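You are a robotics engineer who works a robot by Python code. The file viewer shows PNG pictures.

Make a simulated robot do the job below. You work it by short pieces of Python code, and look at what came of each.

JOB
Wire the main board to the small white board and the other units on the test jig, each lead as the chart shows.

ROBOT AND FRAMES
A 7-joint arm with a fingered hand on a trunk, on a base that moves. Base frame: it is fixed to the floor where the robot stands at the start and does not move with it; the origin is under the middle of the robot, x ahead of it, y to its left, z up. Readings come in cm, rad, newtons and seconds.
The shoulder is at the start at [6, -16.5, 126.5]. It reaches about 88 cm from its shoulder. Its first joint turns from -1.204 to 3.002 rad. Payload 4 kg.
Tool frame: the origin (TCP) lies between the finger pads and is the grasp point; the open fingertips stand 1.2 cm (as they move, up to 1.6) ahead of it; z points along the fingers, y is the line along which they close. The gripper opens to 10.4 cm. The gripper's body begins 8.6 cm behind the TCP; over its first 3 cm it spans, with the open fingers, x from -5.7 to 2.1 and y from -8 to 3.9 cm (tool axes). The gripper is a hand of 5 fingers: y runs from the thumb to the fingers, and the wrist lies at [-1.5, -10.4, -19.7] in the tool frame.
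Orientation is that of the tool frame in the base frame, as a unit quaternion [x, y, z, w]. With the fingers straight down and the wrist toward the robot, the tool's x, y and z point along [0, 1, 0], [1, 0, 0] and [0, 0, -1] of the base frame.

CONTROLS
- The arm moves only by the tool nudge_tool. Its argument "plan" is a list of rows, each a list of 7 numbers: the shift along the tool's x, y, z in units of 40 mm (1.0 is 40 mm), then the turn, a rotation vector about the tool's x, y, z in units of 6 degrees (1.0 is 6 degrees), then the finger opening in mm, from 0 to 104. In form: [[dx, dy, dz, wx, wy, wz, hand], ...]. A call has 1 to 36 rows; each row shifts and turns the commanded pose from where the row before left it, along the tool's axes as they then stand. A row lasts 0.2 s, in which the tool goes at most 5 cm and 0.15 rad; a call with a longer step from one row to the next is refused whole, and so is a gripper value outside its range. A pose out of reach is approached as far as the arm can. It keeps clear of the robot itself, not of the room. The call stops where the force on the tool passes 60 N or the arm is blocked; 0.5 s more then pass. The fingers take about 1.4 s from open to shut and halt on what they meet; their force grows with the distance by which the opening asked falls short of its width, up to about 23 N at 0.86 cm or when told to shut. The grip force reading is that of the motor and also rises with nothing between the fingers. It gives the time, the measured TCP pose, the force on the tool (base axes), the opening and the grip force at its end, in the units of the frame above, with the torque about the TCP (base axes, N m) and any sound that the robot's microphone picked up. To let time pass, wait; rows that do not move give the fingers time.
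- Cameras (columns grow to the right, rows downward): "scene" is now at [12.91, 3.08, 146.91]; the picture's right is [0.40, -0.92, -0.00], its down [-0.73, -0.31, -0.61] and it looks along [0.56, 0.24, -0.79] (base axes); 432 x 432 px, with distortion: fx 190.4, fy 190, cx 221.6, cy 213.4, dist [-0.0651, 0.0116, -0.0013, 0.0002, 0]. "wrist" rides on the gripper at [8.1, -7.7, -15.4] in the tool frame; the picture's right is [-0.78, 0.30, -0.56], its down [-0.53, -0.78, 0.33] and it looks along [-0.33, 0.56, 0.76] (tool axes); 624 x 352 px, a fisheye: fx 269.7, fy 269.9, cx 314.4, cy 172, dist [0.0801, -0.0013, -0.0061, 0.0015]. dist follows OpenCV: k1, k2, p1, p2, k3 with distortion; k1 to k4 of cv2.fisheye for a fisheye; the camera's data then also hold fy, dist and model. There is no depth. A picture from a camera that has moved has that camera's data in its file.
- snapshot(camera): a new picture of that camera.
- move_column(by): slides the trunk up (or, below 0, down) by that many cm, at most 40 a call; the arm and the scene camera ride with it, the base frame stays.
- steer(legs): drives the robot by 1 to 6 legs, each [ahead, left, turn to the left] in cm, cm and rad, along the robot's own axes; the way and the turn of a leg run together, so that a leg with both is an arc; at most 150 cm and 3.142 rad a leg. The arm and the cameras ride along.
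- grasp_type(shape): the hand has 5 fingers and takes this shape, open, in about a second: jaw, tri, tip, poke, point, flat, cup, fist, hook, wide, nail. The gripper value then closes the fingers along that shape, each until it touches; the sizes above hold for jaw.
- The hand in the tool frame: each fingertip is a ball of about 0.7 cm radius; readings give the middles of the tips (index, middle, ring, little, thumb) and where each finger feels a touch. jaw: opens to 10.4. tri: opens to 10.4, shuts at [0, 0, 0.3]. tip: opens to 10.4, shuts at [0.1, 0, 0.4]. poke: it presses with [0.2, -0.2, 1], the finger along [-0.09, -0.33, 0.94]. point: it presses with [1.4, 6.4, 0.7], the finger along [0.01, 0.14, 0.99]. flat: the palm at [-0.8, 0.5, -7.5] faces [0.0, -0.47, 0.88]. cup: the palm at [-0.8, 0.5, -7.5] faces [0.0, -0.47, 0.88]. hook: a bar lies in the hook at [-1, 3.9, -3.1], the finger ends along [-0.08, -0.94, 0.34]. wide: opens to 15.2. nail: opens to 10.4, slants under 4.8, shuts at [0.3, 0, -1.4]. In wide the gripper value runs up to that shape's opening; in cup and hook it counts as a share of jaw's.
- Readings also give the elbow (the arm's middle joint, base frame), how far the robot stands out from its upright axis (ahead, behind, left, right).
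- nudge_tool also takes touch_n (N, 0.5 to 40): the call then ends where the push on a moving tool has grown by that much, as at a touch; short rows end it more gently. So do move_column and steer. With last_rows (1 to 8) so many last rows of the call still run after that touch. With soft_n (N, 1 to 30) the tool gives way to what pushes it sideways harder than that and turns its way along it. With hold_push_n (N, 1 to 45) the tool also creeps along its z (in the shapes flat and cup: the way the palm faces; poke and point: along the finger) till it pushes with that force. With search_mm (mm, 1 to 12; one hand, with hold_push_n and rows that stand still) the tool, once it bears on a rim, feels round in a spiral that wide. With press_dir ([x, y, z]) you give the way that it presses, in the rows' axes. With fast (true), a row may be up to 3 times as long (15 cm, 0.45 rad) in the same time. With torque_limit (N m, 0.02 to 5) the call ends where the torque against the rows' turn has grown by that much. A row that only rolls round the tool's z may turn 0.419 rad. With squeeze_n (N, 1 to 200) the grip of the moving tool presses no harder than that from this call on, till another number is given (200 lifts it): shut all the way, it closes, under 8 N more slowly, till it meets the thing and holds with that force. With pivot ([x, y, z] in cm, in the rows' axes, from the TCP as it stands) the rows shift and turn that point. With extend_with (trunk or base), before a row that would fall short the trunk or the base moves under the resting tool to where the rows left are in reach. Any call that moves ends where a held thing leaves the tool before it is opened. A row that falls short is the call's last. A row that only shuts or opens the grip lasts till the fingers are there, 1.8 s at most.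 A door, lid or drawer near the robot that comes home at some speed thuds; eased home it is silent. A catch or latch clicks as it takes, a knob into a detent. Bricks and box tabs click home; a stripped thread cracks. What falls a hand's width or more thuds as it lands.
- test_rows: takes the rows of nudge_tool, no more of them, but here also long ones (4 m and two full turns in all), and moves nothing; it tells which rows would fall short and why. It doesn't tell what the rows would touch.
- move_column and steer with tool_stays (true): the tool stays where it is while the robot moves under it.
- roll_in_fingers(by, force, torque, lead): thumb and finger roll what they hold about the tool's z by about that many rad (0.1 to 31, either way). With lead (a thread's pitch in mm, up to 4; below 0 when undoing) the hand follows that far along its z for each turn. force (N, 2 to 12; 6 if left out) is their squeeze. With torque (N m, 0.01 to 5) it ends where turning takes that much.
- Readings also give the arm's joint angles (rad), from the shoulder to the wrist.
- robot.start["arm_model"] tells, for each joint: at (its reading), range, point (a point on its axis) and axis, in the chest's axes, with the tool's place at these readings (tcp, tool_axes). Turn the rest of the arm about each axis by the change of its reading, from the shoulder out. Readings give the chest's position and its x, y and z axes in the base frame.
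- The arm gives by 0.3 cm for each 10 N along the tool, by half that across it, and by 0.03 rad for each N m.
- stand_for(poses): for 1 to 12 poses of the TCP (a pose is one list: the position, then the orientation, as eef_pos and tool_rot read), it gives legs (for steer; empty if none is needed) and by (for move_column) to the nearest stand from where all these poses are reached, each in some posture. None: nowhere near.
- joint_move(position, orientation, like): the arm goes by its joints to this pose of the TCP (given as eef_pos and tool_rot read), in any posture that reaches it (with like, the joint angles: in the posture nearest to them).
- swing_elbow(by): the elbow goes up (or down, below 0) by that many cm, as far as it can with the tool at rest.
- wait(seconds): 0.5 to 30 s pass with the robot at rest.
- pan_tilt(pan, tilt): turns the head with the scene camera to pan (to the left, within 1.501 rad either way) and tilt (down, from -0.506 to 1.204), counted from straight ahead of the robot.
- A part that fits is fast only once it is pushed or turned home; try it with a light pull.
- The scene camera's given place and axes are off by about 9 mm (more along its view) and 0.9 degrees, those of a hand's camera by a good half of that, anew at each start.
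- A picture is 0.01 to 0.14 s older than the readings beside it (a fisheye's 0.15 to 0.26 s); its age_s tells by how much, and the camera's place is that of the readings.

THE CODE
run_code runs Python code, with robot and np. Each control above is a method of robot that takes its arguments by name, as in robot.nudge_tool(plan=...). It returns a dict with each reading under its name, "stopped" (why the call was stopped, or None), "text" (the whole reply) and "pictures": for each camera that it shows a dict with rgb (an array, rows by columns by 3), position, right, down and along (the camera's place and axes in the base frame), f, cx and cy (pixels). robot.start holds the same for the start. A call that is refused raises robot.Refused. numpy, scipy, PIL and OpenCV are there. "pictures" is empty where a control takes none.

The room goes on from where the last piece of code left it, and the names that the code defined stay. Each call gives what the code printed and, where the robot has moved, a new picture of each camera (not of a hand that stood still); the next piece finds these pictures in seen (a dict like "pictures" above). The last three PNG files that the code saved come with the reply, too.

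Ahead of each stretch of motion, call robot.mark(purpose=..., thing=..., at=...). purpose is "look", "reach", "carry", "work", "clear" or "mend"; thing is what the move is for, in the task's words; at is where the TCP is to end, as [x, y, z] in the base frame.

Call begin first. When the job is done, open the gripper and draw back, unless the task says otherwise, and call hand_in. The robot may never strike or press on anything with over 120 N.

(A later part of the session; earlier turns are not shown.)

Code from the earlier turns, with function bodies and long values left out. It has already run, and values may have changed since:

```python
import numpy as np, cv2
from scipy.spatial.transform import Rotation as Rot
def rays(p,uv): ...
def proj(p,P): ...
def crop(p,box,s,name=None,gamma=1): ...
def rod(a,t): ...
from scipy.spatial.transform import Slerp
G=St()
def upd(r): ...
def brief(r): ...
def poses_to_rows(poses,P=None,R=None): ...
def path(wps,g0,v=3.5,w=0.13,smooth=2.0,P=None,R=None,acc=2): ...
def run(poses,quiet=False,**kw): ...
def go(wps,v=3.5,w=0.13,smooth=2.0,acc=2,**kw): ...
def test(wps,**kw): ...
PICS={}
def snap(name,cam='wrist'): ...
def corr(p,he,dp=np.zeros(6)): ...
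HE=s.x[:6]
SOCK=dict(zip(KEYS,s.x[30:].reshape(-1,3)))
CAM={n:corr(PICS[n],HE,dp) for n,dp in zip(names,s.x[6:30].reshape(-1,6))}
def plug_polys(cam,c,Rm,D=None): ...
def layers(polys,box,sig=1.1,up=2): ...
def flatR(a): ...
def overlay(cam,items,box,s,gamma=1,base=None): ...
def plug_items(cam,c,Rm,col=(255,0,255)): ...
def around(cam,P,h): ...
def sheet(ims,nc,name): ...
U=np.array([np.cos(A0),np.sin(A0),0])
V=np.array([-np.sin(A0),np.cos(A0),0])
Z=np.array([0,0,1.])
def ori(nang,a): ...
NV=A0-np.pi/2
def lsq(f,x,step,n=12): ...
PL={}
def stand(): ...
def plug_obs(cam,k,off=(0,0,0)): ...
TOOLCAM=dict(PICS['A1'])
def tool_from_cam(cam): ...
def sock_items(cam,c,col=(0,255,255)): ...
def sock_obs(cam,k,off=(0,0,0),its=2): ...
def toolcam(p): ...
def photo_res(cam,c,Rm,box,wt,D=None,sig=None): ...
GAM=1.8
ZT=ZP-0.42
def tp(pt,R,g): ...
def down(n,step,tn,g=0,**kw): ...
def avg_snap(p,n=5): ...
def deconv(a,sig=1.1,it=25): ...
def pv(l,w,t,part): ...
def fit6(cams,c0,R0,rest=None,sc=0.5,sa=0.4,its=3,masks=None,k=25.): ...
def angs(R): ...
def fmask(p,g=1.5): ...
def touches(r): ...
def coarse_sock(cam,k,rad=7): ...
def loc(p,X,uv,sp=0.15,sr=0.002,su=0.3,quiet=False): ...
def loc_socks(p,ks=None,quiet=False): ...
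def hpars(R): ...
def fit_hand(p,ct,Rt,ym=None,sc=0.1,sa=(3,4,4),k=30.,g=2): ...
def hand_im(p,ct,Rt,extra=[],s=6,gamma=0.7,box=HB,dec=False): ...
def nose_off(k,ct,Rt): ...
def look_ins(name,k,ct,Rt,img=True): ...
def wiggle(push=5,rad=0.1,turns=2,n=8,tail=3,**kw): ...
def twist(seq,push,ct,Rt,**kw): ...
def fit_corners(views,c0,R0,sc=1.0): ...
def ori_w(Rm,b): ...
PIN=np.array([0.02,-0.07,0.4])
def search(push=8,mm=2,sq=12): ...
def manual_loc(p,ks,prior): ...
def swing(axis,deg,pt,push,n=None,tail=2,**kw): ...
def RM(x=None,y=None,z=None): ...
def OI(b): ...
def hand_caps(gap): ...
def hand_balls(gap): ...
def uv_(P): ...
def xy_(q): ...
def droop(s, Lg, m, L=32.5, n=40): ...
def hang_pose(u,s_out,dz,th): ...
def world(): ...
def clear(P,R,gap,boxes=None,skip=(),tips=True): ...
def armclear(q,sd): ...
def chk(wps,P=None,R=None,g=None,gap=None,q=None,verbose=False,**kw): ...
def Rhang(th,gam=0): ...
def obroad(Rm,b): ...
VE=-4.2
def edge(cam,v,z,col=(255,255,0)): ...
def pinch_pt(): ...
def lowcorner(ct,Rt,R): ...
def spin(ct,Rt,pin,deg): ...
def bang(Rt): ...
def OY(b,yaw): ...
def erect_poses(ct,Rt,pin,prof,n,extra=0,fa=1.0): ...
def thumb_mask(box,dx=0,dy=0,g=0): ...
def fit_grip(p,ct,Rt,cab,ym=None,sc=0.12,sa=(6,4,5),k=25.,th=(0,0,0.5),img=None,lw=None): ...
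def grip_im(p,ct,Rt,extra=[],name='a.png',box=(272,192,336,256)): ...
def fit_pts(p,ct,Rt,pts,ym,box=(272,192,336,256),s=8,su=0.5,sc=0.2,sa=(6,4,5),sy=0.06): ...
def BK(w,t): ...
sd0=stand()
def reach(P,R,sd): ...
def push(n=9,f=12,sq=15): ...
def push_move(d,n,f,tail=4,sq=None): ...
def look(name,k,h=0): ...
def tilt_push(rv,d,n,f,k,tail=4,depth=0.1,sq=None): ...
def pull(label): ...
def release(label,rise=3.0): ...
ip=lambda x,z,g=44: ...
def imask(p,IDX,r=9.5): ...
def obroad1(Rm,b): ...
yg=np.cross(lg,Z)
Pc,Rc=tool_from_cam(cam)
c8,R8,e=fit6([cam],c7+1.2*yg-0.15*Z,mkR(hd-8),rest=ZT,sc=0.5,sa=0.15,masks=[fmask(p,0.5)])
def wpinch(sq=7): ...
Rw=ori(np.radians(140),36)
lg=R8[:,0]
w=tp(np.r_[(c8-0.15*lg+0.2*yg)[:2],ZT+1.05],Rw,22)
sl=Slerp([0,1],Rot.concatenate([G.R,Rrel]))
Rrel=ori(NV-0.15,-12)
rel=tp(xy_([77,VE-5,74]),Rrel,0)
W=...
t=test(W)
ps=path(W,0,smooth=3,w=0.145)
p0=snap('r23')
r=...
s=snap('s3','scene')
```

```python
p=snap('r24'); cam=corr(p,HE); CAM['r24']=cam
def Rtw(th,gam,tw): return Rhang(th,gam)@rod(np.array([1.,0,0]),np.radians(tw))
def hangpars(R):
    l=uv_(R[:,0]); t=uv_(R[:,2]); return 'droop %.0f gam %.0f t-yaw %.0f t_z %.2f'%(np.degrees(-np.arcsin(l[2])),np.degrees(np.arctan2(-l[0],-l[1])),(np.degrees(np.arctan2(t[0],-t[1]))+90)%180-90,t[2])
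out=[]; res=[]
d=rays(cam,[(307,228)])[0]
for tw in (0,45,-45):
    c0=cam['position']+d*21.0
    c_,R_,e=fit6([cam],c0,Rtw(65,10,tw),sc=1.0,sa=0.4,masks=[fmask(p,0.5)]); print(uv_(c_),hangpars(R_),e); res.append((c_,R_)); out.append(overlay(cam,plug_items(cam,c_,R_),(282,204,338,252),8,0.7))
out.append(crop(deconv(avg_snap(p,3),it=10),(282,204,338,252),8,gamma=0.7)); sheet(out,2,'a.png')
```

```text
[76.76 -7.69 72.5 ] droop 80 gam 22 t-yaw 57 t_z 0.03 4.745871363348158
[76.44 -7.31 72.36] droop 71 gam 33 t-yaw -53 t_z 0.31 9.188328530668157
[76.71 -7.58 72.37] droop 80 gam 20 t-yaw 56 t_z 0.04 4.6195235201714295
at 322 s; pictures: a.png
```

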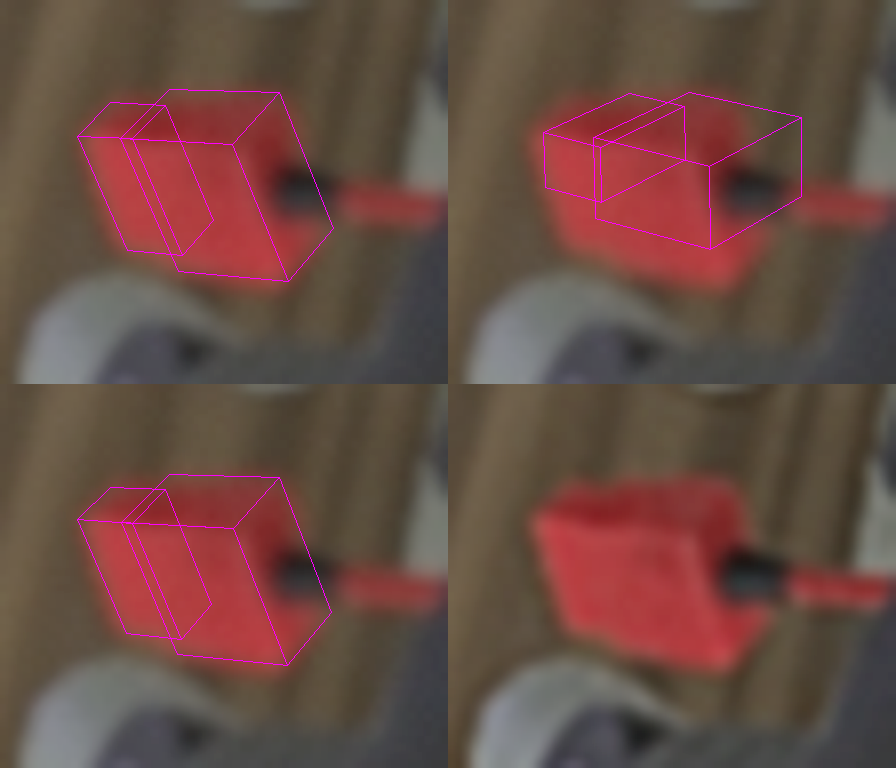

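```python
c1,R1_=res[0]; c1=(res[0][0]+res[2][0])/2
def face_to(Rm,ydir):
    return Rm if -Rm[:,2]@ydir>0 else Rm@np.diag([1,-1,-1])
R1_=face_to(R1_,V-U)
def cable_pts(c,Rm,E,dE,n=12):
    a=c-1.2*Rm[:,0]; L=np.linalg.norm(E-a); t=np.linspace(0,1,n)[:,None]
    return (2*t**3-3*t**2+1)*a+(t**3-2*t**2+t)*L*-Rm[:,0]+(-2*t**3+3*t**2)*E+(t**3-t**2)*L*dE
def cabclear(P,R,gap,X):
    B=hand_balls(gap); Q=P+R.apply(B[:,:3]); d=np.linalg.norm(Q[:,None]-X[None],axis=2)-B[:,3:4]-0.15; i=np.unravel_index(d.argmin(),d.shape); return round(float(d.min()),2),B[i[0],:3].round(1).tolist()
X=cable_pts(c1,R1_,xy_([77.2,VE,78.6]),(0.75*V+0.66*Z))
for b in (-20,-30,-40,-50,-60,-75,-90):
    R_=obroad1(R1_,b); w=tp(c1-0.2*R1_[:,0],R_,20); print(b,clear(*w),cabclear(*w,X[2:]),reach(w[0],R_,sd0),test([w]).split('\n')[0][:60])
```

```text
-20 (-0.61, 'slab', [-4.4, 1.6, -4.7]) (-0.76, [-2.5, 0.3, -3.7]) 0.0 every row is in reach
-30 (-0.01, 'slab', [-4.4, 1.6, -4.7]) (-0.16, [-4.4, 1.6, -4.7]) 0.0 every row is in reach
-40 (0.79, 'slab', [-2.7, 2.4, -3.6]) (0.61, [-2.5, 0.3, -3.7]) 0.0 every row is in reach
-50 (1.5, 'slab', [-2.7, 2.4, -3.6]) (1.29, [-2.5, 0.3, -3.7]) 0.0 every row is in reach
-60 (2.19, 'slab', [-2.7, 2.4, -3.6]) (1.64, [0.0, -1.8, 0.4]) 0.0 every row is in reach
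-75 (2.6, 'slab', [0.0, 1.8, 0.4]) (1.64, [0.0, -1.8, 0.4]) 0.0 every row is in reach
-90 (2.6, 'slab', [0.0, 1.8, 0.4]) (1.65, [0.0, -1.8, 0.4]) 0.0 every row is in reach
at 322 s; pictures: scene, wrist
```

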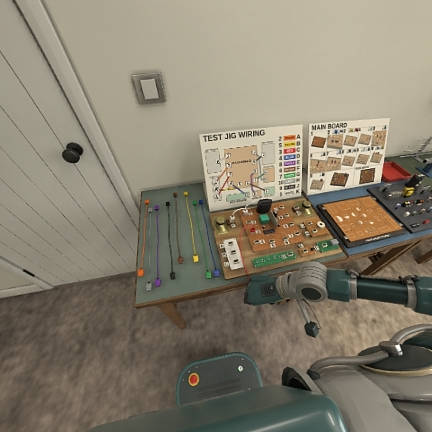

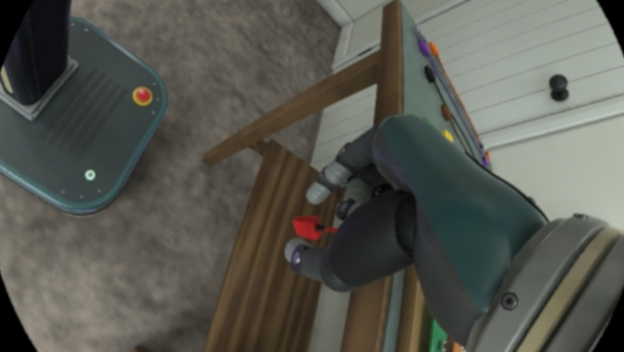

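```python
Rg=obroad1(R1_,-39); zt=Rg.apply([0,0,1.]); xt=Rg.apply([1.,0,0])
pre=tp(c1-1.9*zt+0.3*xt,Rg,26)
chk([pre],v=1.5); print([cabclear(p_,r_,g_,np.vstack([X,c1]))[0] for p_,r_,g_ in path([pre],30,v=1.5)])
robot.mark(purpose="reach",thing="red lead, free plug, by its broad faces",at=tp(c1,Rg,0)[0].tolist())
r=go([pre],v=1.5,touch_n=None) if False else go([pre],v=1.5)
p=snap('r25'); cam=corr(p,HE); CAM['r25']=cam
c2,R2_,e=fit6([CAM['r24'],cam],c1,R1_,sc=0.7,sa=0.3,masks=[fmask(PICS['r24'],0.5),fmask(p,0.5)]); print(uv_(c2),hangpars(R2_),e)
sheet([overlay(cm,plug_items(cm,c2,R2_),around(cm,c2,28),8,0.7) for cm in (CAM['r24'],cam)],2,'a.png')
```

```text
rows 7 clear [1.35, 1.51, 1.73, 1.79, 1.78, 1.78, 1.79] min (1.35, 'slab', [-4.4, 1.6, -4.7]) arm (13.0, 'keyb') ik 0.0 margin 0.09 q [-0.25  1.13 -0.8   2.42 -0.19 -0.83  0.24]
[1.17, 1.39, 1.55, 1.59, 1.53, 1.45, 1.43]
t 323.6 | eef_pos [76.16, -5.05, 74.39] | tool_rot [-0.48, 0.839, 0.111, 0.23] | wrist_force [-0.6, -0.5, -0.3] | wrist_torque [0.01, 0.0, -0.01] | finger_gap 2.78 | grip_force 0.0 | joint angles [-0.143, 1.168, -0.909, 2.433, -0.216, -0.857, 0.309] | elbow [108.14, -29.74, 101.45]
   >> None ["joints allow a turn about the tool's z of: [2.443, -3.84]"]
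   err [-0.03  0.08  0.1 ] [-0.05  0.04 -0.22]
[76.51 -7.1  71.98] droop 79 gam 13 t-yaw 55 t_z 0.07 5.757759445906719
at 324 s; pictures: scene, wrist, a.png
```

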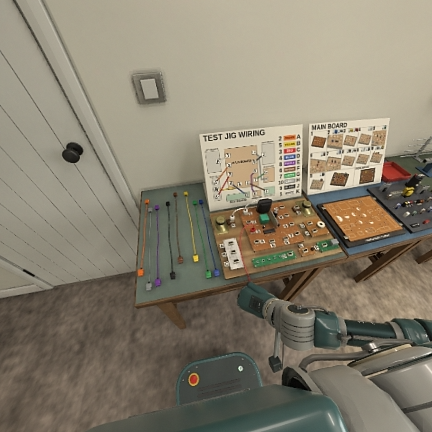

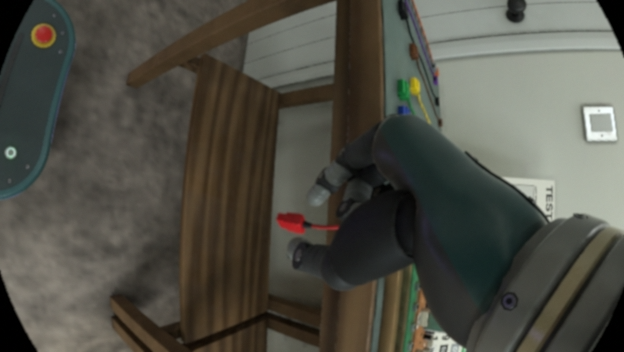

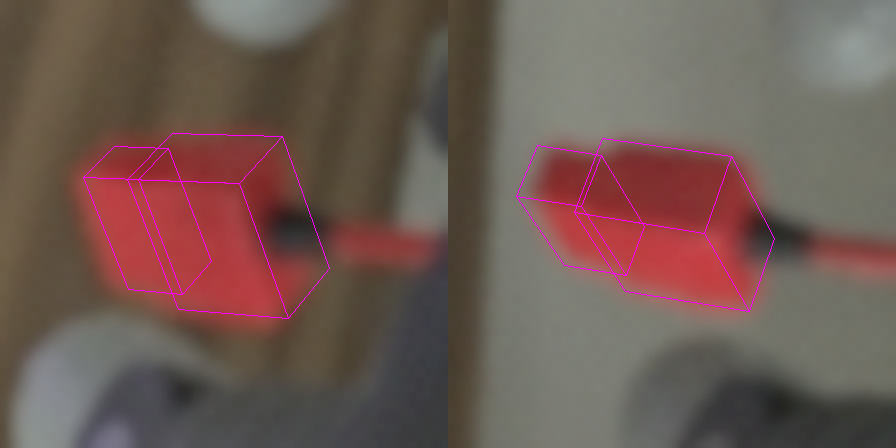

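```python
for nm in ('r24','r25'):
    q=PICS[nm]; cm=CAM[nm]; d=c2-cm['position']; d/=np.linalg.norm(d); cm2=cm
    for off in (-0.8,0.8):
        c_,R_,e=fit6([cm],c2+off*d,R2_,sc=3,sa=0.3,masks=[fmask(q,0.5)],its=4); print(nm,uv_(c_),'depth vs two-view %.2f'%((c_-c2)@d),hangpars(R_),round(e,2))
print(np.degrees(np.arccos(np.dot(*[(c2-CAM[n]['position'])/np.linalg.norm(c2-CAM[n]['position']) for n in ('r24','r25')]))))
```

```text
r24 [76.69 -7.54 72.32] depth vs two-view -0.58 droop 80 gam 20 t-yaw 56 t_z 0.04 4.6
r24 [76.7  -7.56 72.35] depth vs two-view -0.61 droop 80 gam 20 t-yaw 56 t_z 0.04 4.6
r25 [76.5  -7.02 72.04] depth vs two-view 0.03 droop 79 gam 9 t-yaw 55 t_z 0.09 3.27
r25 [76.5  -7.03 72.04] depth vs two-view 0.02 droop 79 gam 9 t-yaw 55 t_z 0.08 3.27
26.720126357392243
at 324 s; pictures: none, as the robot has not moved
```

```python
c3,R3=c_,R_; G.P,G.R=tool_from_cam(cam)
Rg=obroad1(R3,-42); zt=Rg.apply([0,0,1.]); tgt=c3-0.2*R3[:,0]
W=[tp(tgt-1.0*zt,Rg,22),tp(tgt,Rg,20)]; X=cable_pts(c3,R3,xy_([77.2,VE,78.6]),(0.7*V+0.7*Z))
chk(W,v=1.0); print(cabclear(*W[-1],X[2:]))
r=go(W,v=1.0,smooth=1,touch_n=4)
p=snap('r26'); cam=corr(p,HE); Pc,Rc=tool_from_cam(cam)
c4,R4,e=fit6([cam],c3,R3,sc=0.12,sa=0.06,masks=[fmask(p,0.5)]); print(uv_(c4),hangpars(R4),e); d=R4.T@(Pc+Rc.apply(PIN)-c4); print('pin in plug',d)
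overlay(cam,plug_items(cam,c4,R4),(260,180,350,260),8,0.7).save('a.png')
```

```text
rows 5 clear [1.53, 1.01, 0.48, 0.18, 0.01] min (0.01, 'slab', [-4.4, 1.6, -4.7]) arm (14.8, 'slab') ik 0.0 margin 0.09 q [-0.09  1.09 -0.93  2.36 -0.2  -0.91  0.24]
(0.5, [-2.5, -0.1, -3.7])
t 325.5 | eef_pos [76.47, -3.76, 73.09] | tool_rot [-0.476, 0.834, 0.099, 0.261] | wrist_force [0.2, -2.6, -0.9] | wrist_torque [0.08, 0.01, 0.04] | finger_gap 2.07 | grip_force 0.1 | joint angles [-0.105, 1.091, -0.93, 2.379, -0.215, -0.922, 0.239] | elbow [106.97, -29.36, 99.57]
   >> stopped in row 5: the force on the tool changed by as much as was asked; the commanded pose now lies on the row's line, as far along as the tool got ['touch: [-, -, [-3.58, 2.96, -3.24], -, -]', "joints allow a turn about the tool's z of: [2.443, -3.84]", "stopped in row 5: the force on the tool changed by as much as was asked; the commanded pose now lies on the row's line, as far along as the tool got"]
   err [-0.09 -0.26  0.51] [ 0.2  -0.01  0.13]
[76.52 -7.15 72.09] droop 76 gam 14 t-yaw 56 t_z 0.08 5.503470779690353
pin in plug [-0.48 -0.37  0.06]
at 325 s; pictures: scene, wrist, a.png
```

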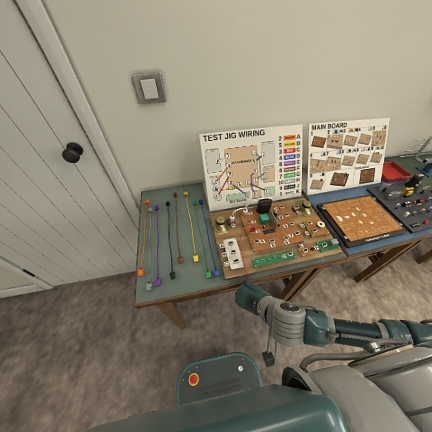

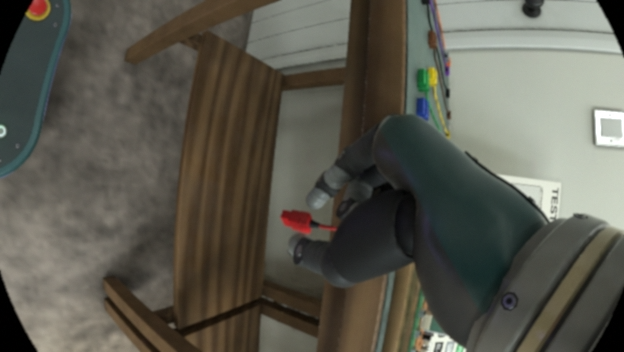

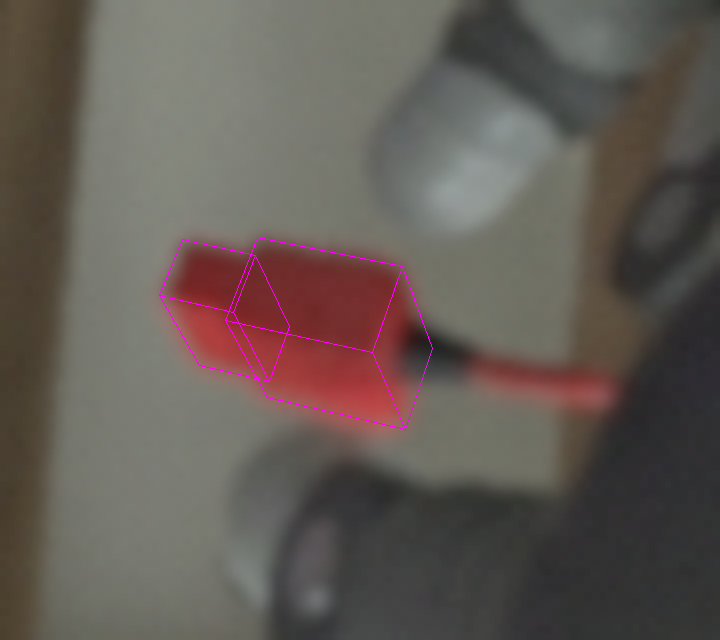

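```python
G.P,G.R=Pc,Rc; print('now',clear(G.P,G.R,20))
c4=(c3+c4)/2; R4=Slerp([0,1],Rot.from_matrix(np.array([R3,R4])))(0.5).as_matrix()
for b in (-48,-51,-54,-57): print(b,clear(*tp(c4-0.25*R4[:,0],obroad1(R4,b),20)))
c0_=clear(G.P,G.R,20)[0]
b=[b for b in (-48,-51,-54,-57,-60) if clear(*tp(c4-0.25*R4[:,0],obroad1(R4,b),20))[0]>c0_+0.25][0]
Rg=obroad1(R4,b); w=tp(c4-0.25*R4[:,0],Rg,20); w0=(G.P+G.R.apply(PIN)-Rg.apply(PIN),Rg,20)
r=go([w0,w],v=0.6,smooth=1,acc=1,touch_n=5)
p=snap('r27'); cam=corr(p,HE); Pc,Rc=tool_from_cam(cam)
c5,R5,e=fit6([cam],c4,R4,sc=0.12,sa=0.06,masks=[fmask(p,0.5)]); print(uv_(c5),hangpars(R5),e); d=R5.T@(Pc+Rc.apply(PIN)-c5); print('pin in plug',d)
if abs(d[1])<0.25 and -0.45<d[0]<0.05:
    r=upd(robot.nudge_tool(plan=[[0,0,0,0,0,0,0]],squeeze_n=7)); G.g=0; brief(r); print(r['fingertips']); p=snap('r28')
ct=Rc.inv().apply(c5-Pc); Rt=Rc.inv().as_matrix()@R5; tc=toolcam(p)
overlay(tc,plug_items(tc,ct,Rt),(260,180,350,260),8,0.7).save('a.png')
```

```text
now (0.5, 'slab', [-2.7, 2.4, -3.6])
-48 (0.49, 'slab', [-2.7, 2.4, -3.6])
-51 (0.7, 'slab', [-2.7, 2.4, -3.6])
-54 (0.91, 'slab', [-2.7, 2.4, -3.6])
-57 (1.11, 'slab', [-2.7, 2.4, -3.6])
t 326.6 | eef_pos [76.44, -3.38, 72.75] | tool_rot [-0.469, 0.805, 0.141, 0.334] | wrist_force [-0.2, -0.9, -0.5] | wrist_torque [0.01, -0.02, 0.0] | finger_gap 2.08 | grip_force 0.1 | joint angles [-0.182, 1.028, -0.948, 2.346, -0.497, -0.949, 0.241] | elbow [105.87, -30.93, 97.63]
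   >> None ["joints allow a turn about the tool's z of: [2.618, -3.665]"]
   err [-0.11  0.22  0.14] [-0.26 -0.07  0.01]
[76.31 -7.38 71.91] droop 76 gam 14 t-yaw 55 t_z 0.09 5.693944975712175
pin in plug [-0.44  0.29 -0.14]
at 327 s; pictures: scene, wrist, a.png
```

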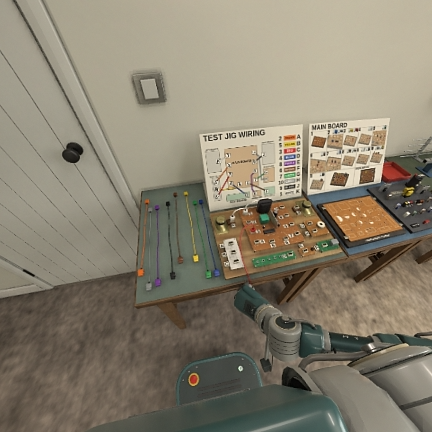

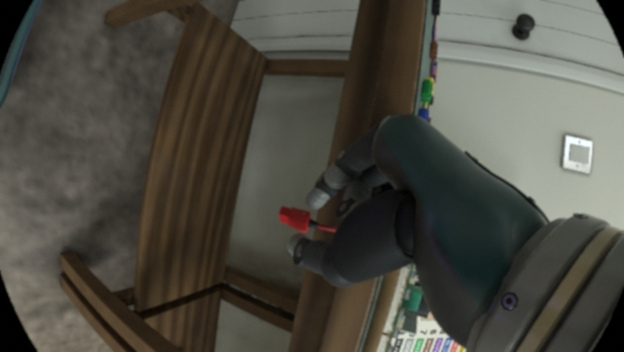

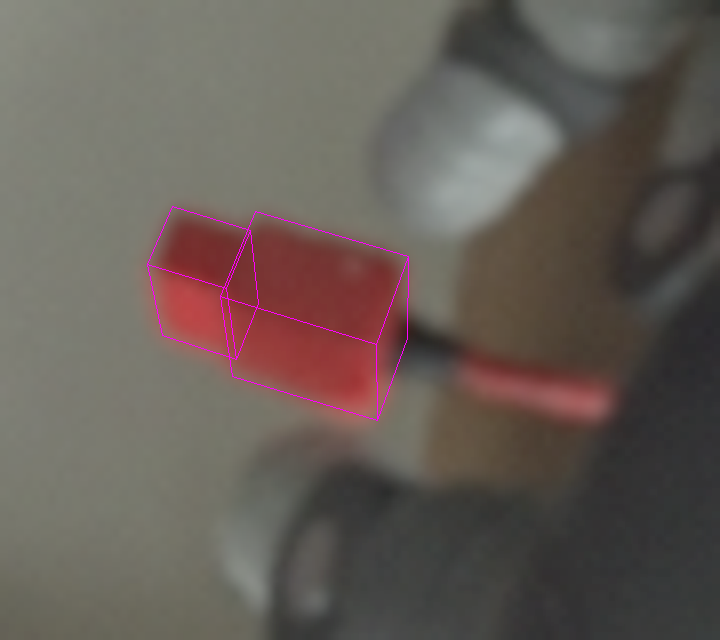

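```python
dt=Rt@np.array([0.13,-0.17,0.08])
r=upd(robot.nudge_tool(plan=[list(dt/4)+[0,0,0,20],[0,0,0,0,0,0,0]],squeeze_n=7)); G.g=0; brief(r); print(r['fingertips'])
p=snap('r28'); tc=toolcam(p); ct=ct-dt
def tmid():
    t=touches(G.r); return (np.array(t[0])+np.array(t[4]))/2 if t[0] and t[4] else pinch_pt()
pin=tmid(); ct[1]=pin[1]
c_,R_=fit_hand(p,ct,Rt,ym=pin[1],sc=0.15,sa=(5,4,5),g=0.5); print(bang(R_),'pin in plug',R_.T@(pin-c_))
grip_im(p,c_,R_)
```

```text
t 328.2 | eef_pos [76.55, -3.66, 72.49] | tool_rot [-0.47, 0.806, 0.14, 0.332] | wrist_force [0.4, 1.6, -1.1] | wrist_torque [-0.01, 0.0, 0.0] | finger_gap 0.51 | grip_force 6.6 | joint angles [-0.19, 1.028, -0.948, 2.344, -0.508, -0.948, 0.246] | elbow [105.85, -31.06, 97.8]
   >> None ['touch: [[0.1, 0.45, 0.38], -, -, -, [-0.07, -0.49, 0.28]]', "joints allow a turn about the tool's z of: [2.618, -3.665]"]
[[0.05, 0.89, 0.38], [-0.92, -0.42, -5.24], [-2.48, -0.71, -6.0], [-3.62, -0.7, -6.6], [0.0, -1.15, 0.31]]
held [ 0.19 -0.06  0.51] b,yaw,roll [ 52.6   4.8 -75.7] nose [1.29 0.06 1.35] e 7.2
-52.64752773488096 pin in plug [-0.25 -0.03 -0.06]
at 328 s; pictures: scene, wrist, a.png
```

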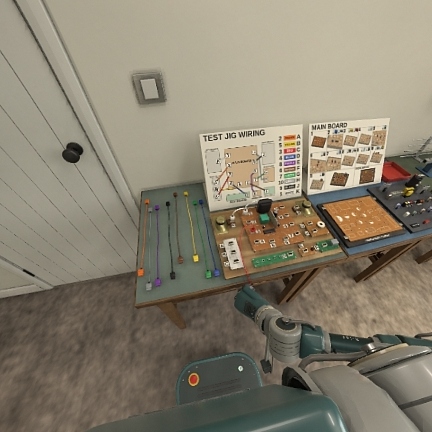

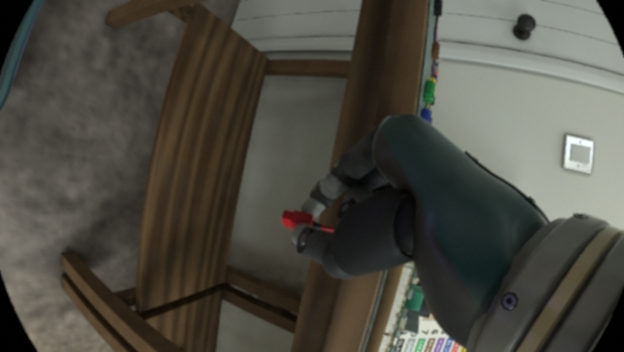

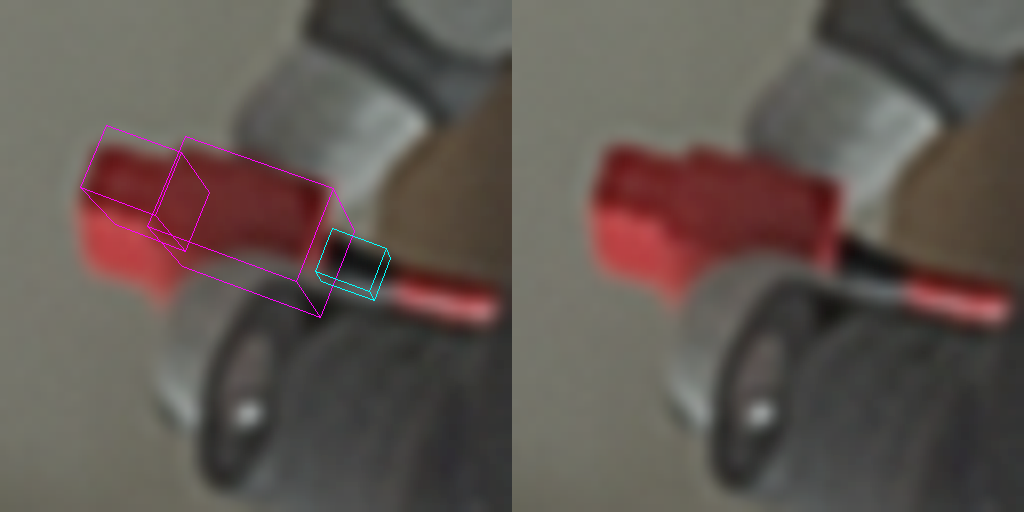

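```python
src='''
class CWc: lum=1.0
def _solve(cols,I,wt,lam):
    W=wt.ravel()/np.clip(GAM*(cv2.GaussianBlur(I.mean(2),(0,0),1.0).ravel()/255)**(1-1/GAM),0.35,None)
    A=np.stack([a.ravel() for a in cols],1)*W[:,None]; b=I.reshape(-1,3)*W[:,None]
    r=A@np.linalg.solve(A.T@A+np.diag(lam)+1e-6*np.eye(len(cols)),A.T@b)-b
    if CWc.lum!=1: m=r.mean(1,keepdims=True); r=r-m*(1-CWc.lum)
    return r.ravel()
def thumb_mask(box,tip=(0,-1.2,0.3),g=0):
    u=proj(corr(TOOLCAM,HE),tip)[0]-proj(corr(TOOLCAM,HE),(0,-1.15,0.31))[0]
    x0,y0,x1,y1=box; m=np.ones(((y1-y0)*4,(x1-x0)*4),np.uint8); o=u-[x0,y0]+0.5
    cv2.circle(m,tuple(int(v) for v in (np.array([303.0,235.3])+o)*4),int((12+g)*4),0,-1)
    cv2.line(m,tuple(int(v) for v in (np.array([312,240.5])+o)*4),tuple(int(v) for v in (np.array([345,252])+o)*4),0,int((13.5+g)*8))
    return cv2.resize(m.astype(np.float32),(x1-x0,y1-y0),interpolation=cv2.INTER_AREA)
def fit_grip(p,ct,Rt,ym=None,sc=0.12,sa=(5,4,5),k=12.,g=0.5,lum=0.15,cab=None,tip=None):
    tc=toolcam(p); c,R=np.array(ct,float),np.array(Rt); CWc.lum=lum
    tip=tip if tip is not None else ((0,ym-1.13,0.3) if ym is not None else p['tips'][4])
    if ym is not None: c[1]=ym
    try:
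      for it in range(3):
        P=plug_polys(tc,c,R); uv=np.vstack([q for l,q in P]); m=5 if it<2 else 4
        box=(int(uv[:,0].min())-m-2,int(uv[:,1].min())-m-2,int(uv[:,0].max())+m+4,int(uv[:,1].max())+m+4)
        a=((1-layers(P,box,0.3)[0])>0.3).astype(np.uint8); wt=cv2.dilate(a,cv2.getStructuringElement(cv2.MORPH_ELLIPSE,(2*m+1,2*m+1))).astype(float)
        q0=proj(tc,c-R[:,0]*1.2)[0]; d=(np.array(cab) if cab is not None else proj(tc,c-R[:,0]*3)[0])-q0; d/=np.linalg.norm(d)
        wt=cv2.line(wt,tuple(int(round(v)) for v in q0+5*d-box[:2]),tuple(int(round(v)) for v in q0+30*d-box[:2]),0,8)*thumb_mask(box,tip,g)
        def f(x):
            c_=c+x[:3]; R_=R@Rot.from_rotvec(x[3:]).as_matrix(); d=c_-ct
            return np.r_[photo_res(tc,c_,R_,box,wt)/k,d[0]/sc,d[2]/sc,(c_[1]-ym)/0.05 if ym is not None else d[1]/sc,Rot.from_matrix(np.array(Rt).T@R_).as_rotvec(degrees=True)/np.array(sa)]
        x,e=lsq(f,np.zeros(6),[.005]*3+[.008]*3,8); c=c+x[:3]; R=R@Rot.from_rotvec(x[3:]).as_matrix()
    finally: CWc.lum=1.0
    print('held c',c,'b %.1f tilt %.1f twist %.1f'%(bang(R),np.degrees(np.arcsin(R[1,0])),np.degrees(np.arcsin(R[1,1]))),'nose',c+1.39*R[:,0],'e %.1f'%(e*k))
    return c,R
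'''
open('lib12.py','w').write(src); exec(src)
def grip_im(p,ct,Rt,extra=[],name='a.png',box=(272,192,336,256),ret=False):
    tc=toolcam(p); d=deconv(p['rgb'].astype(float) if ret else avg_snap(p,3),it=6 if ret else 10)
    a=overlay(tc,[((0,255,255) if l==1 else (255,0,255),uv) for l,uv in plug_polys(tc,ct,Rt)]+extra,box,8,0.7,base=d)
    if ret: return a
    sheet([a,crop(d,box,8,gamma=0.7)],2,name)
c_,R_=fit_grip(p,ct,Rt,ym=pin[1]); print('pin in plug',R_.T@(pin-c_))
ims=[grip_im(p,c_,R_,ret=True)]
for nm,ym,b,cab in (('r8',-0.26,20,(317,192)),('r9',-0.11,24,(307,192)),('r7',-0.23,45,(290,192))):
    R0=obroad1(np.eye(3),b).inv().as_matrix(); q=PICS[nm]; a,b_=fit_grip(q,np.array([0.1,ym,0.25]),R0,ym=ym,sc=0.25,sa=(8,4,6),cab=cab); ims.append(grip_im(q,a,b_,ret=True))
sheet(ims,2,'a.png')
```

```text
held c [ 0.16 -0.34  0.6 ] b -61.9 tilt 2.2 twist 1.0 nose [ 1.38 -0.29  1.25] e 4.1
pin in plug [-0.24 -0.16 -0.33]
held c [ 0.18 -0.13 -0.12] b 25.1 tilt 13.4 twist 12.6 nose [-0.4   0.19  1.11] e 4.5
held c [-0.06 -0.25  0.39] b 42.7 tilt -22.0 twist 9.2 nose [-0.93 -0.78  1.34] e 5.1
held c [ 0.26 -0.3   0.26] b 46.3 tilt 1.9 twist 7.8 nose [-0.75 -0.25  1.22] e 2.8
at 328 s; pictures: a.png
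```

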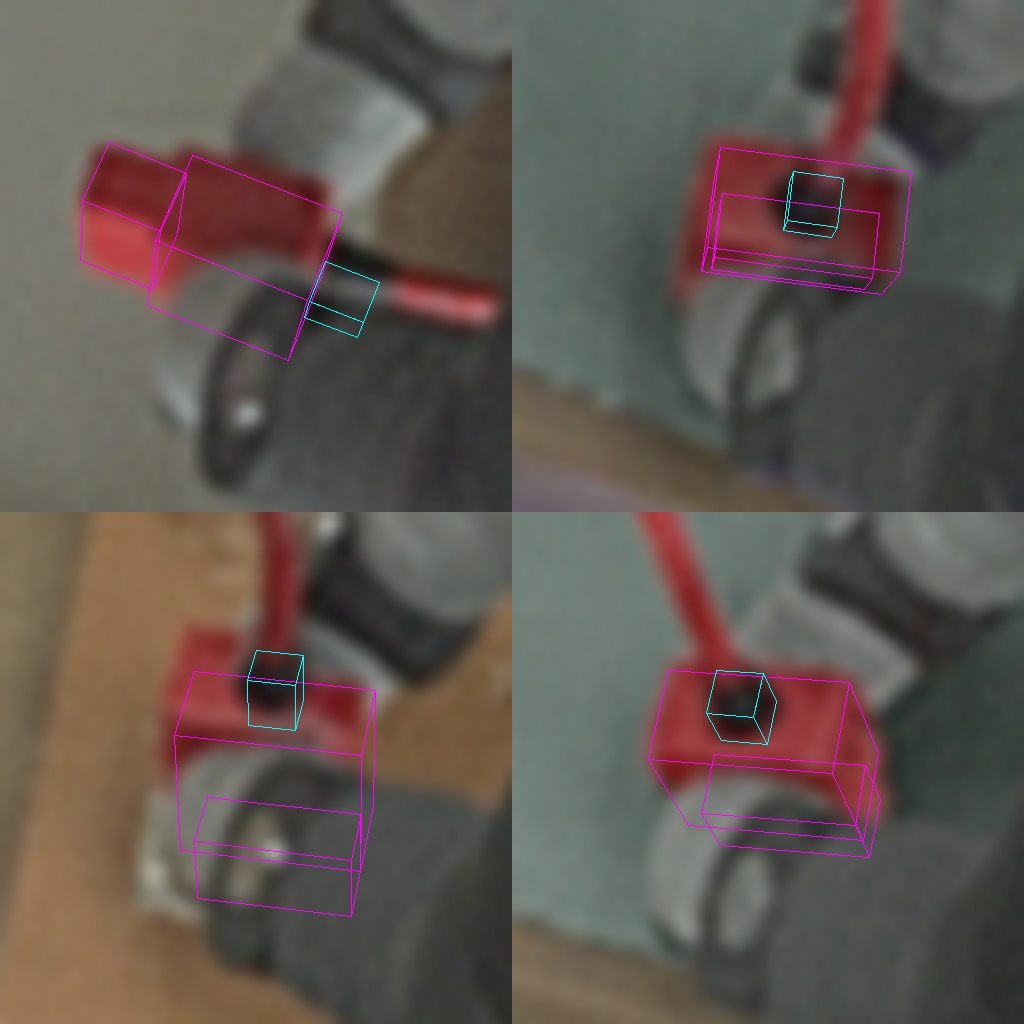

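```python
NS=lambda w,t:pv(1,w,t,'n'); FR=lambda w,t:pv(1,w,t,'b'); RL=lambda l=0.5:pv(l,0,0,'r')
pts=[(NS(-1,-1),(103,148)),(NS(-1,1),(84,203)),(NS(1,1),(86,262)),(FR(-1,-1),(184,148)),(BK(-1,-1),(326,186)),(FR(1,1),(160,300)),(RL(0.55),(400,287))]
ct,Rt=fit_pts(p,ct,Rt,pts,pin[1],sc=0.15,sa=(5,4,6)); print('pin in plug',Rt.T@(pin-ct)); grip_im(p,ct,Rt)
```

```text
held c [ 0.12 -0.16  0.65] b -57.1 tilt -2.8 twist 2.4 nose [ 1.29 -0.23  1.41] [-0.2 -0.4 -0.4  0.2  0.7  0.2  0.1 -0.1  1.5  0.1  0.4  0.1 -2.  -0.7]
pin in plug [-0.27 -0.21 -0.14]
at 328 s; pictures: a.png
```

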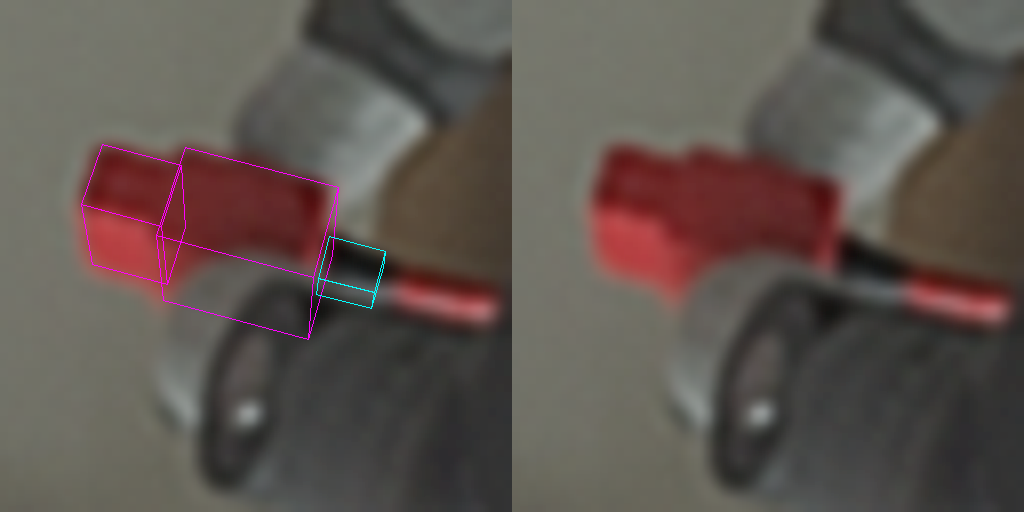

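```python
k='C'; Rp=OI(-26); K=lowcorner(ct,Rt,Rp); Kw=SOCK[k]+0.6*U
sl=Slerp([0,1],Rot.concatenate([G.R,Rp]))
def seq_test(ps): 
    out=[robot.test_rows(plan=poses_to_rows(ps[:36]))['text'].split('\n')[0]]; return out[0]
for W in ([(G.P-1.2*V+5*Z-1*U,sl(0.1),0),(np.array([73,-1.5,83.]),sl(0.5),0),(Kw+2.5*Z-1*V-Rp.apply(K),sl(0.95),0),(Kw+0.8*Z-Rp.apply(K),Rp,0)],
          [(G.P-0.8*V+5*Z,G.R,0),(np.array([75,-1.5,82.5]),ori(NV-0.55,-25),0),(Kw+3*Z-0.5*V-Rp.apply(K),sl(0.7),0),(Kw+0.8*Z-Rp.apply(K),Rp,0)]):
    chk(W,gap=7,v=2.5); print(seq_test(path(W,0,v=2.5)))
```

```text
rows 12 clear [1.03, 1.55, 2.15, 1.64, 1.67, 2.54, 3.06, 2.97, 2.81, 2.84, 2.34, 1.78] min (1.03, 'slab', [-2.7, 2.4, -3.6]) arm (14.9, 'recv2') ik 2.77 margin 0.05 q [ 0.94  0.73 -1.46  2.32  0.28 -1.95  1.18]
would fall short: row 4, 5, 6 (row 4: joint 4 at its end (1 is at the shoulder); short by 1.1 cm and 0.052 rad; another posture of the arm reaches the last pose; with extend_with the robot looks for a place from which the rows are in reach)
rows 15 clear [1.02, 1.53, 1.86, 1.35, 2.03, 2.63, 3.0, 2.87, 2.77, 3.08, 3.58, 3.44, 2.68, 2.0, 1.78] min (1.02, 'slab', [-2.7, 2.4, -3.6]) arm (14.1, 'recv2') ik 3.18 margin 0.05 q [ 0.89  0.73 -1.41  2.32  0.25 -1.96  1.14]
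would fall short: row 4, 5, 6, 7 (row 4: joint 4 at its end (1 is at the shoulder); short by 1.6 cm and 0.052 rad; another posture of the arm reaches the last pose; with extend_with the robot looks for a place from which the rows are in reach)
at 328 s; pictures: scene, wrist
```

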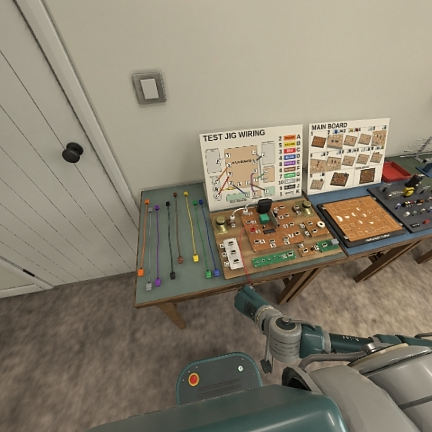

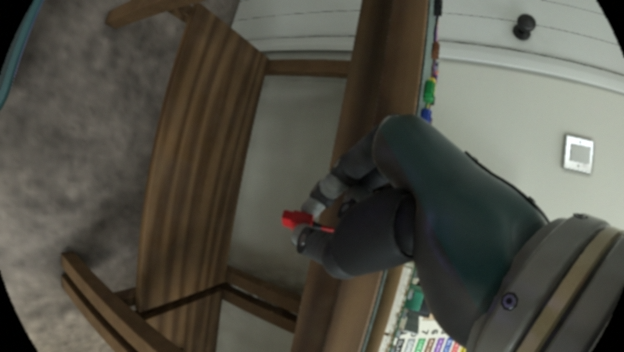

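```python
print([clear(G.P-0.6*V+z*Z,G.R,7)[0] for z in np.arange(0,10,1.)])
sd1=stand(); sd1=(sd1[0],sd1[1],sd1[2],sd1[3]+9)
for nm,P_,R_ in [('hi88',[88,-6,103],OI(15)),('hi95',[95,-6,103],OI(15)),('lo76',[76,-6,86],OI(15)),('lo90',[90,-6,88],OI(15)),('J',SOCK['J']+Z,OI(28)),('10',SOCK['10']+Z,OI(28)),('2',SOCK['2']+Z,OI(25)),('F',SOCK['F']+Z,OI(28)),('or35',[41.6,8.3,79.3],ori(NV,35)),('or15',[41.6,8.3,79.3],ori(NV,15)),('hangC',[73,-3,60],OI(25)),('hangE',[97,-2,59],OI(25)),('hangE90',[97,-2,59],OI(70)),('side45',xy_([46,-7.6,75.7]),obroad(Rhang(46),97)),('C-26',SOCK['C']+2*Z,OI(-26))]:
    print(nm,reach(np.array(P_,float),R_,sd1),end='; ')
```

```text
[1.53, 1.53, 1.61, 2.03, 2.09, 2.09, 2.09, 2.24, 2.7, 3.35]
hi88 3.8; hi95 0.0; lo76 1.4; lo90 0.0; J 0.0; 10 0.0; 2 0.0; F 0.0; or35 0.0; or15 0.0; hangC 0.0; hangE 0.0; hangE90 6.8; side45 0.0; C-26 0.0;
at 328 s; pictures: none, as the robot has not moved
```

```python
cl=[clear(G.P+z*Z,G.R,7)[0] for z in np.arange(0,10,.5)]; print(cl)
robot.mark(purpose="carry",thing="red lead, plug to socket C",at=(Kw-Rp.apply(K)).tolist())
if min(cl)<0.88: run([(G.P-0.6*V,G.R,0)],quiet=True)
r=upd(robot.move_column(by=9)); brief(r); print(r['chest position'])
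sl=Slerp([0,1],Rot.concatenate([G.R,Rp]))
W=[(np.array([75,-0.5,85.]),sl(0.4),0),(Kw+2.6*Z-0.7*V-Rp.apply(K),sl(0.95),0),(Kw+0.8*Z-Rp.apply(K),Rp,0)]
chk(W,gap=7,v=2.5); ps=path(W,0,v=2.5); t=seq_test(ps); print(t)
if t.startswith('every') and min(clear(p_,r_,7)[0] for p_,r_,g_ in ps)>1.0:
    r=run(ps); p=snap('r29'); cam,ob=loc_socks(p); CAM['r29']=cam; grip_im(p,ct,Rt,extra=sock_items(cam,SOCK[k],(255,255,0)))
```

```text
[0.93, 0.93, 0.93, 0.93, 1.04, 1.26, 1.44, 1.49, 1.49, 1.49, 1.49, 1.49, 1.49, 1.53, 1.68, 1.92, 2.22, 2.57, 2.96, 3.37]
t 329.9 | eef_pos [76.35, -3.64, 81.46] | tool_rot [-0.47, 0.806, 0.14, 0.332] | wrist_force [0.9, -1.2, -0.2] | wrist_torque [0.0, 0.03, 0.0] | finger_gap 0.43 | grip_force 6.9 | joint angles [-0.187, 1.028, -0.949, 2.346, -0.504, -0.949, 0.244] | elbow [105.85, -30.9, 106.54]
   >> None ['touch: [[0.15, 0.36, 0.33], -, -, -, [-0.04, -0.58, 0.32]]']
[61.57, -35.24, 125.42]
rows 11 clear [2.99, 3.41, 3.75, 4.25, 4.16, 3.78, 3.45, 3.44, 3.13, 2.34, 1.78] min (1.78, 'SC', [0.0, -1.2, 0.4]) arm (18.3, 'plate') ik 0.0 margin 0.13 q [ 0.05  0.39 -0.69  2.14 -0.39 -1.65  0.49]
every row is in reach
t 332.3 | eef_pos [73.71, 5.65, 84.22] | tool_rot [-0.023, 0.974, 0.007, 0.227] | wrist_force [-0.8, -0.7, -0.4] | wrist_torque [-0.03, -0.02, -0.02] | finger_gap 0.43 | grip_force 6.5 | joint angles [0.038, 0.387, -0.689, 2.154, -0.412, -1.653, 0.478] | elbow [89.22, -26.07, 93.79]
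   >> None ['touch: [[0.09, 0.35, 0.42], -, -, -, [0.03, -0.53, 0.42]]', "joints allow a turn about the tool's z of: [1.396, -4.538]"]
   err [ 0.14 -0.02  0.08] [ 0.19 -0.23  0.05]
loc d [0. 0. 0.] {}
at 332 s; pictures: scene, wrist, a.png
```

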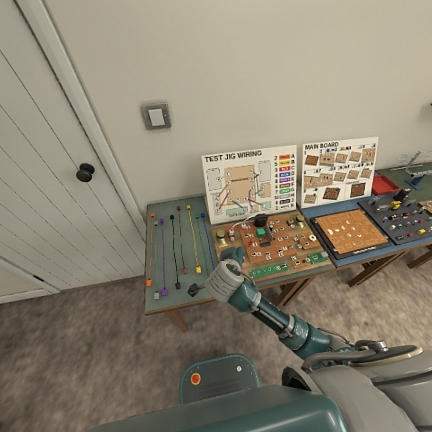

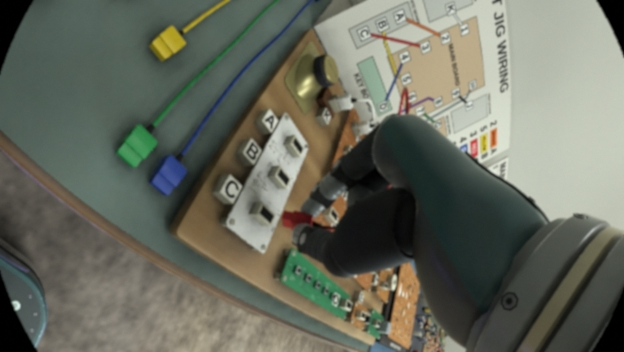

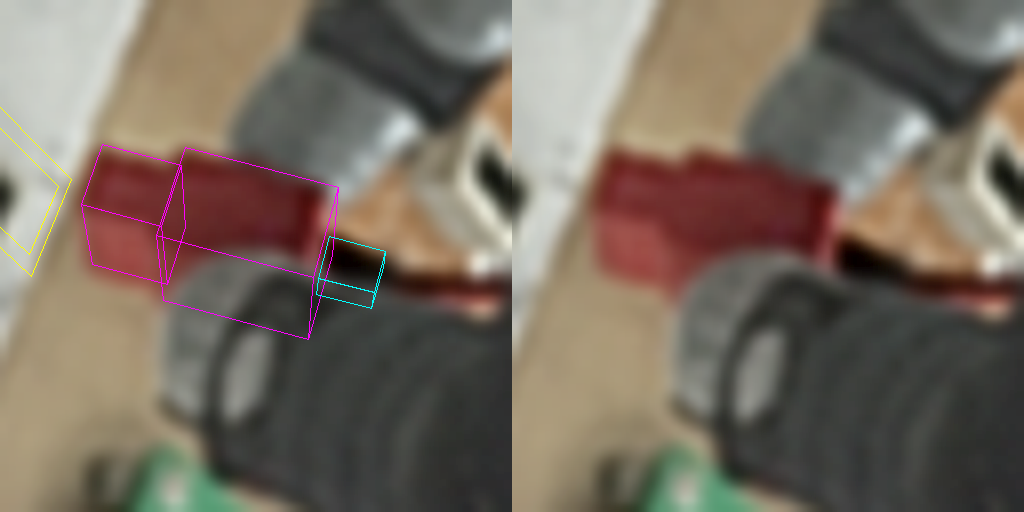

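```python
cam0=corr(p,HE)
cand={k_:coarse_sock(cam0,k_,12) for k_ in 'ABC'}; print({k_:((v[0]-proj(cam0,SOCK[k_])[0]).round(1),round(v[1],2)) for k_,v in cand.items()})
it=sum([sock_items(cam0,SOCK[k_],(255,255,0)) for k_ in 'ABC4']+[plug_items(cam0,PL[k_][0],flatR(PL[k_][1])) for k_ in ('green','blue','yellow')],[])
overlay(cam0,it,(100,10,360,260),4,0.8).save('a.png')
```

```text
{'A': (array([  2., -12.]), np.float32(0.51)), 'B': (array([-4.,  1.]), np.float32(0.45)), 'C': (array([-5.,  0.]), np.float32(0.59))}
at 332 s; pictures: a.png
```

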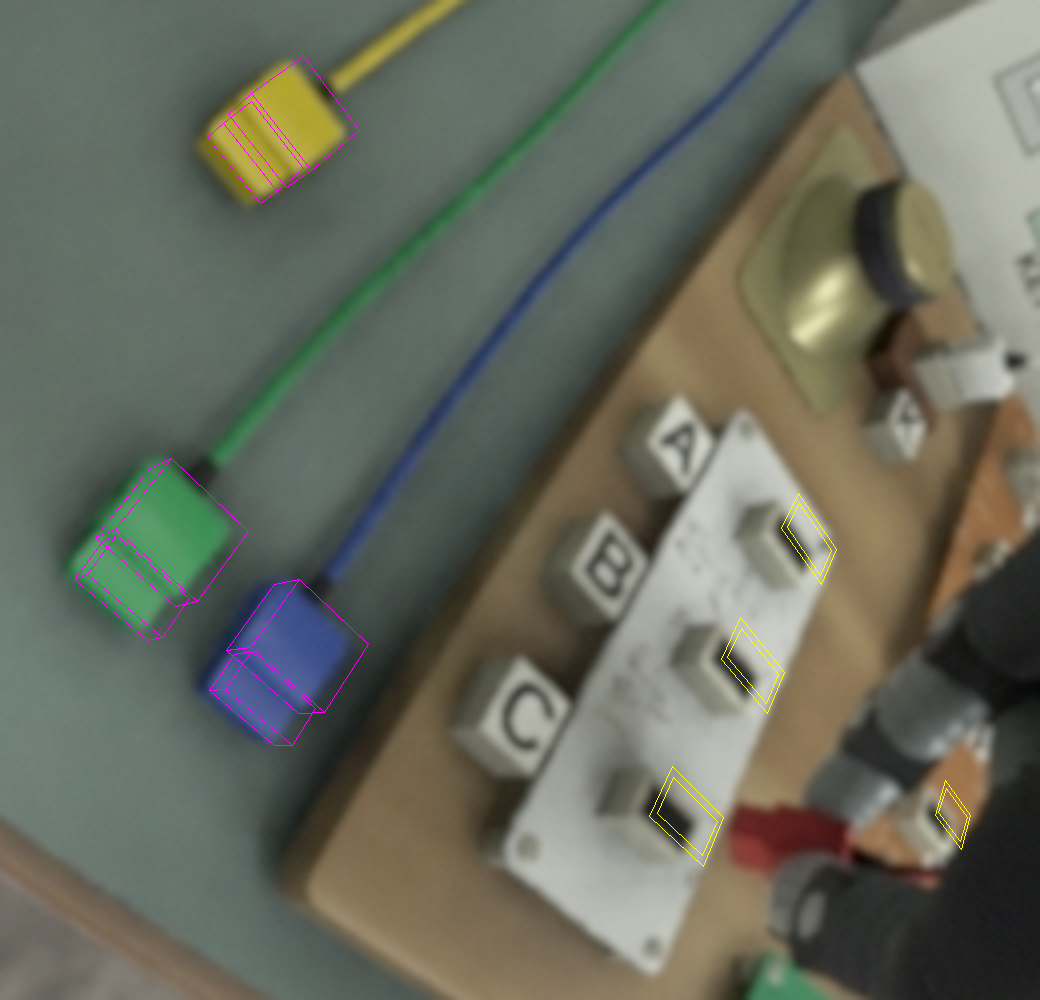

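```python
def loc_mixed(p,socks,plugs,shift=None,sp=0.25):
    cam=corr(p,HE)
    if shift is not None: cam=loc(p,[SOCK[k] for k in socks],[proj(cam,SOCK[k])[0]+np.array(shift) for k in socks],sp=0.4,su=1.0,quiet=True)
    for it in range(2):
        X=[SOCK[k] for k in socks]+[PL[k][0] for k in plugs]; uv=[sock_obs(cam,k)[0] for k in socks]+[plug_obs(cam,k,(0,0,0))[0] for k in plugs]
        cam=loc(p,X,uv,sp=sp,sr=0.004,quiet=True)
    print('loc d',cam['position']-corr(p,HE)['position'],(proj(cam,X)-np.array(uv)).round(1).tolist()); return cam
cam=loc_mixed(p,'ABC',['green','blue','yellow'],(-4,0)); CAM['r29']=cam
Pc,Rc=tool_from_cam(cam); print(Pc-G.P,np.degrees((Rc*G.R.inv()).as_rotvec()))
print('corner',uv_(Pc+Rc.apply(K)-SOCK[k]))
it=sum([sock_items(cam,SOCK[k_],(255,255,0)) for k_ in 'ABC4']+[plug_items(cam,PL[k_][0],flatR(PL[k_][1])) for k_ in ('green','blue','yellow')],[])
overlay(cam,it,(100,10,360,260),4,0.8).save('a.png')
```

```text
loc d [ 0.17 -0.01  0.37] [[-0.1, -0.1], [0.0, -0.1], [-0.1, 0.1], [-0.1, 0.6], [0.2, -0.1], [0.1, -0.1]]
[ 0.04 -0.06  0.32] [ 0.16 -0.08  0.28]
corner [ 0.8  -0.07  1.19]
at 332 s; pictures: a.png
```

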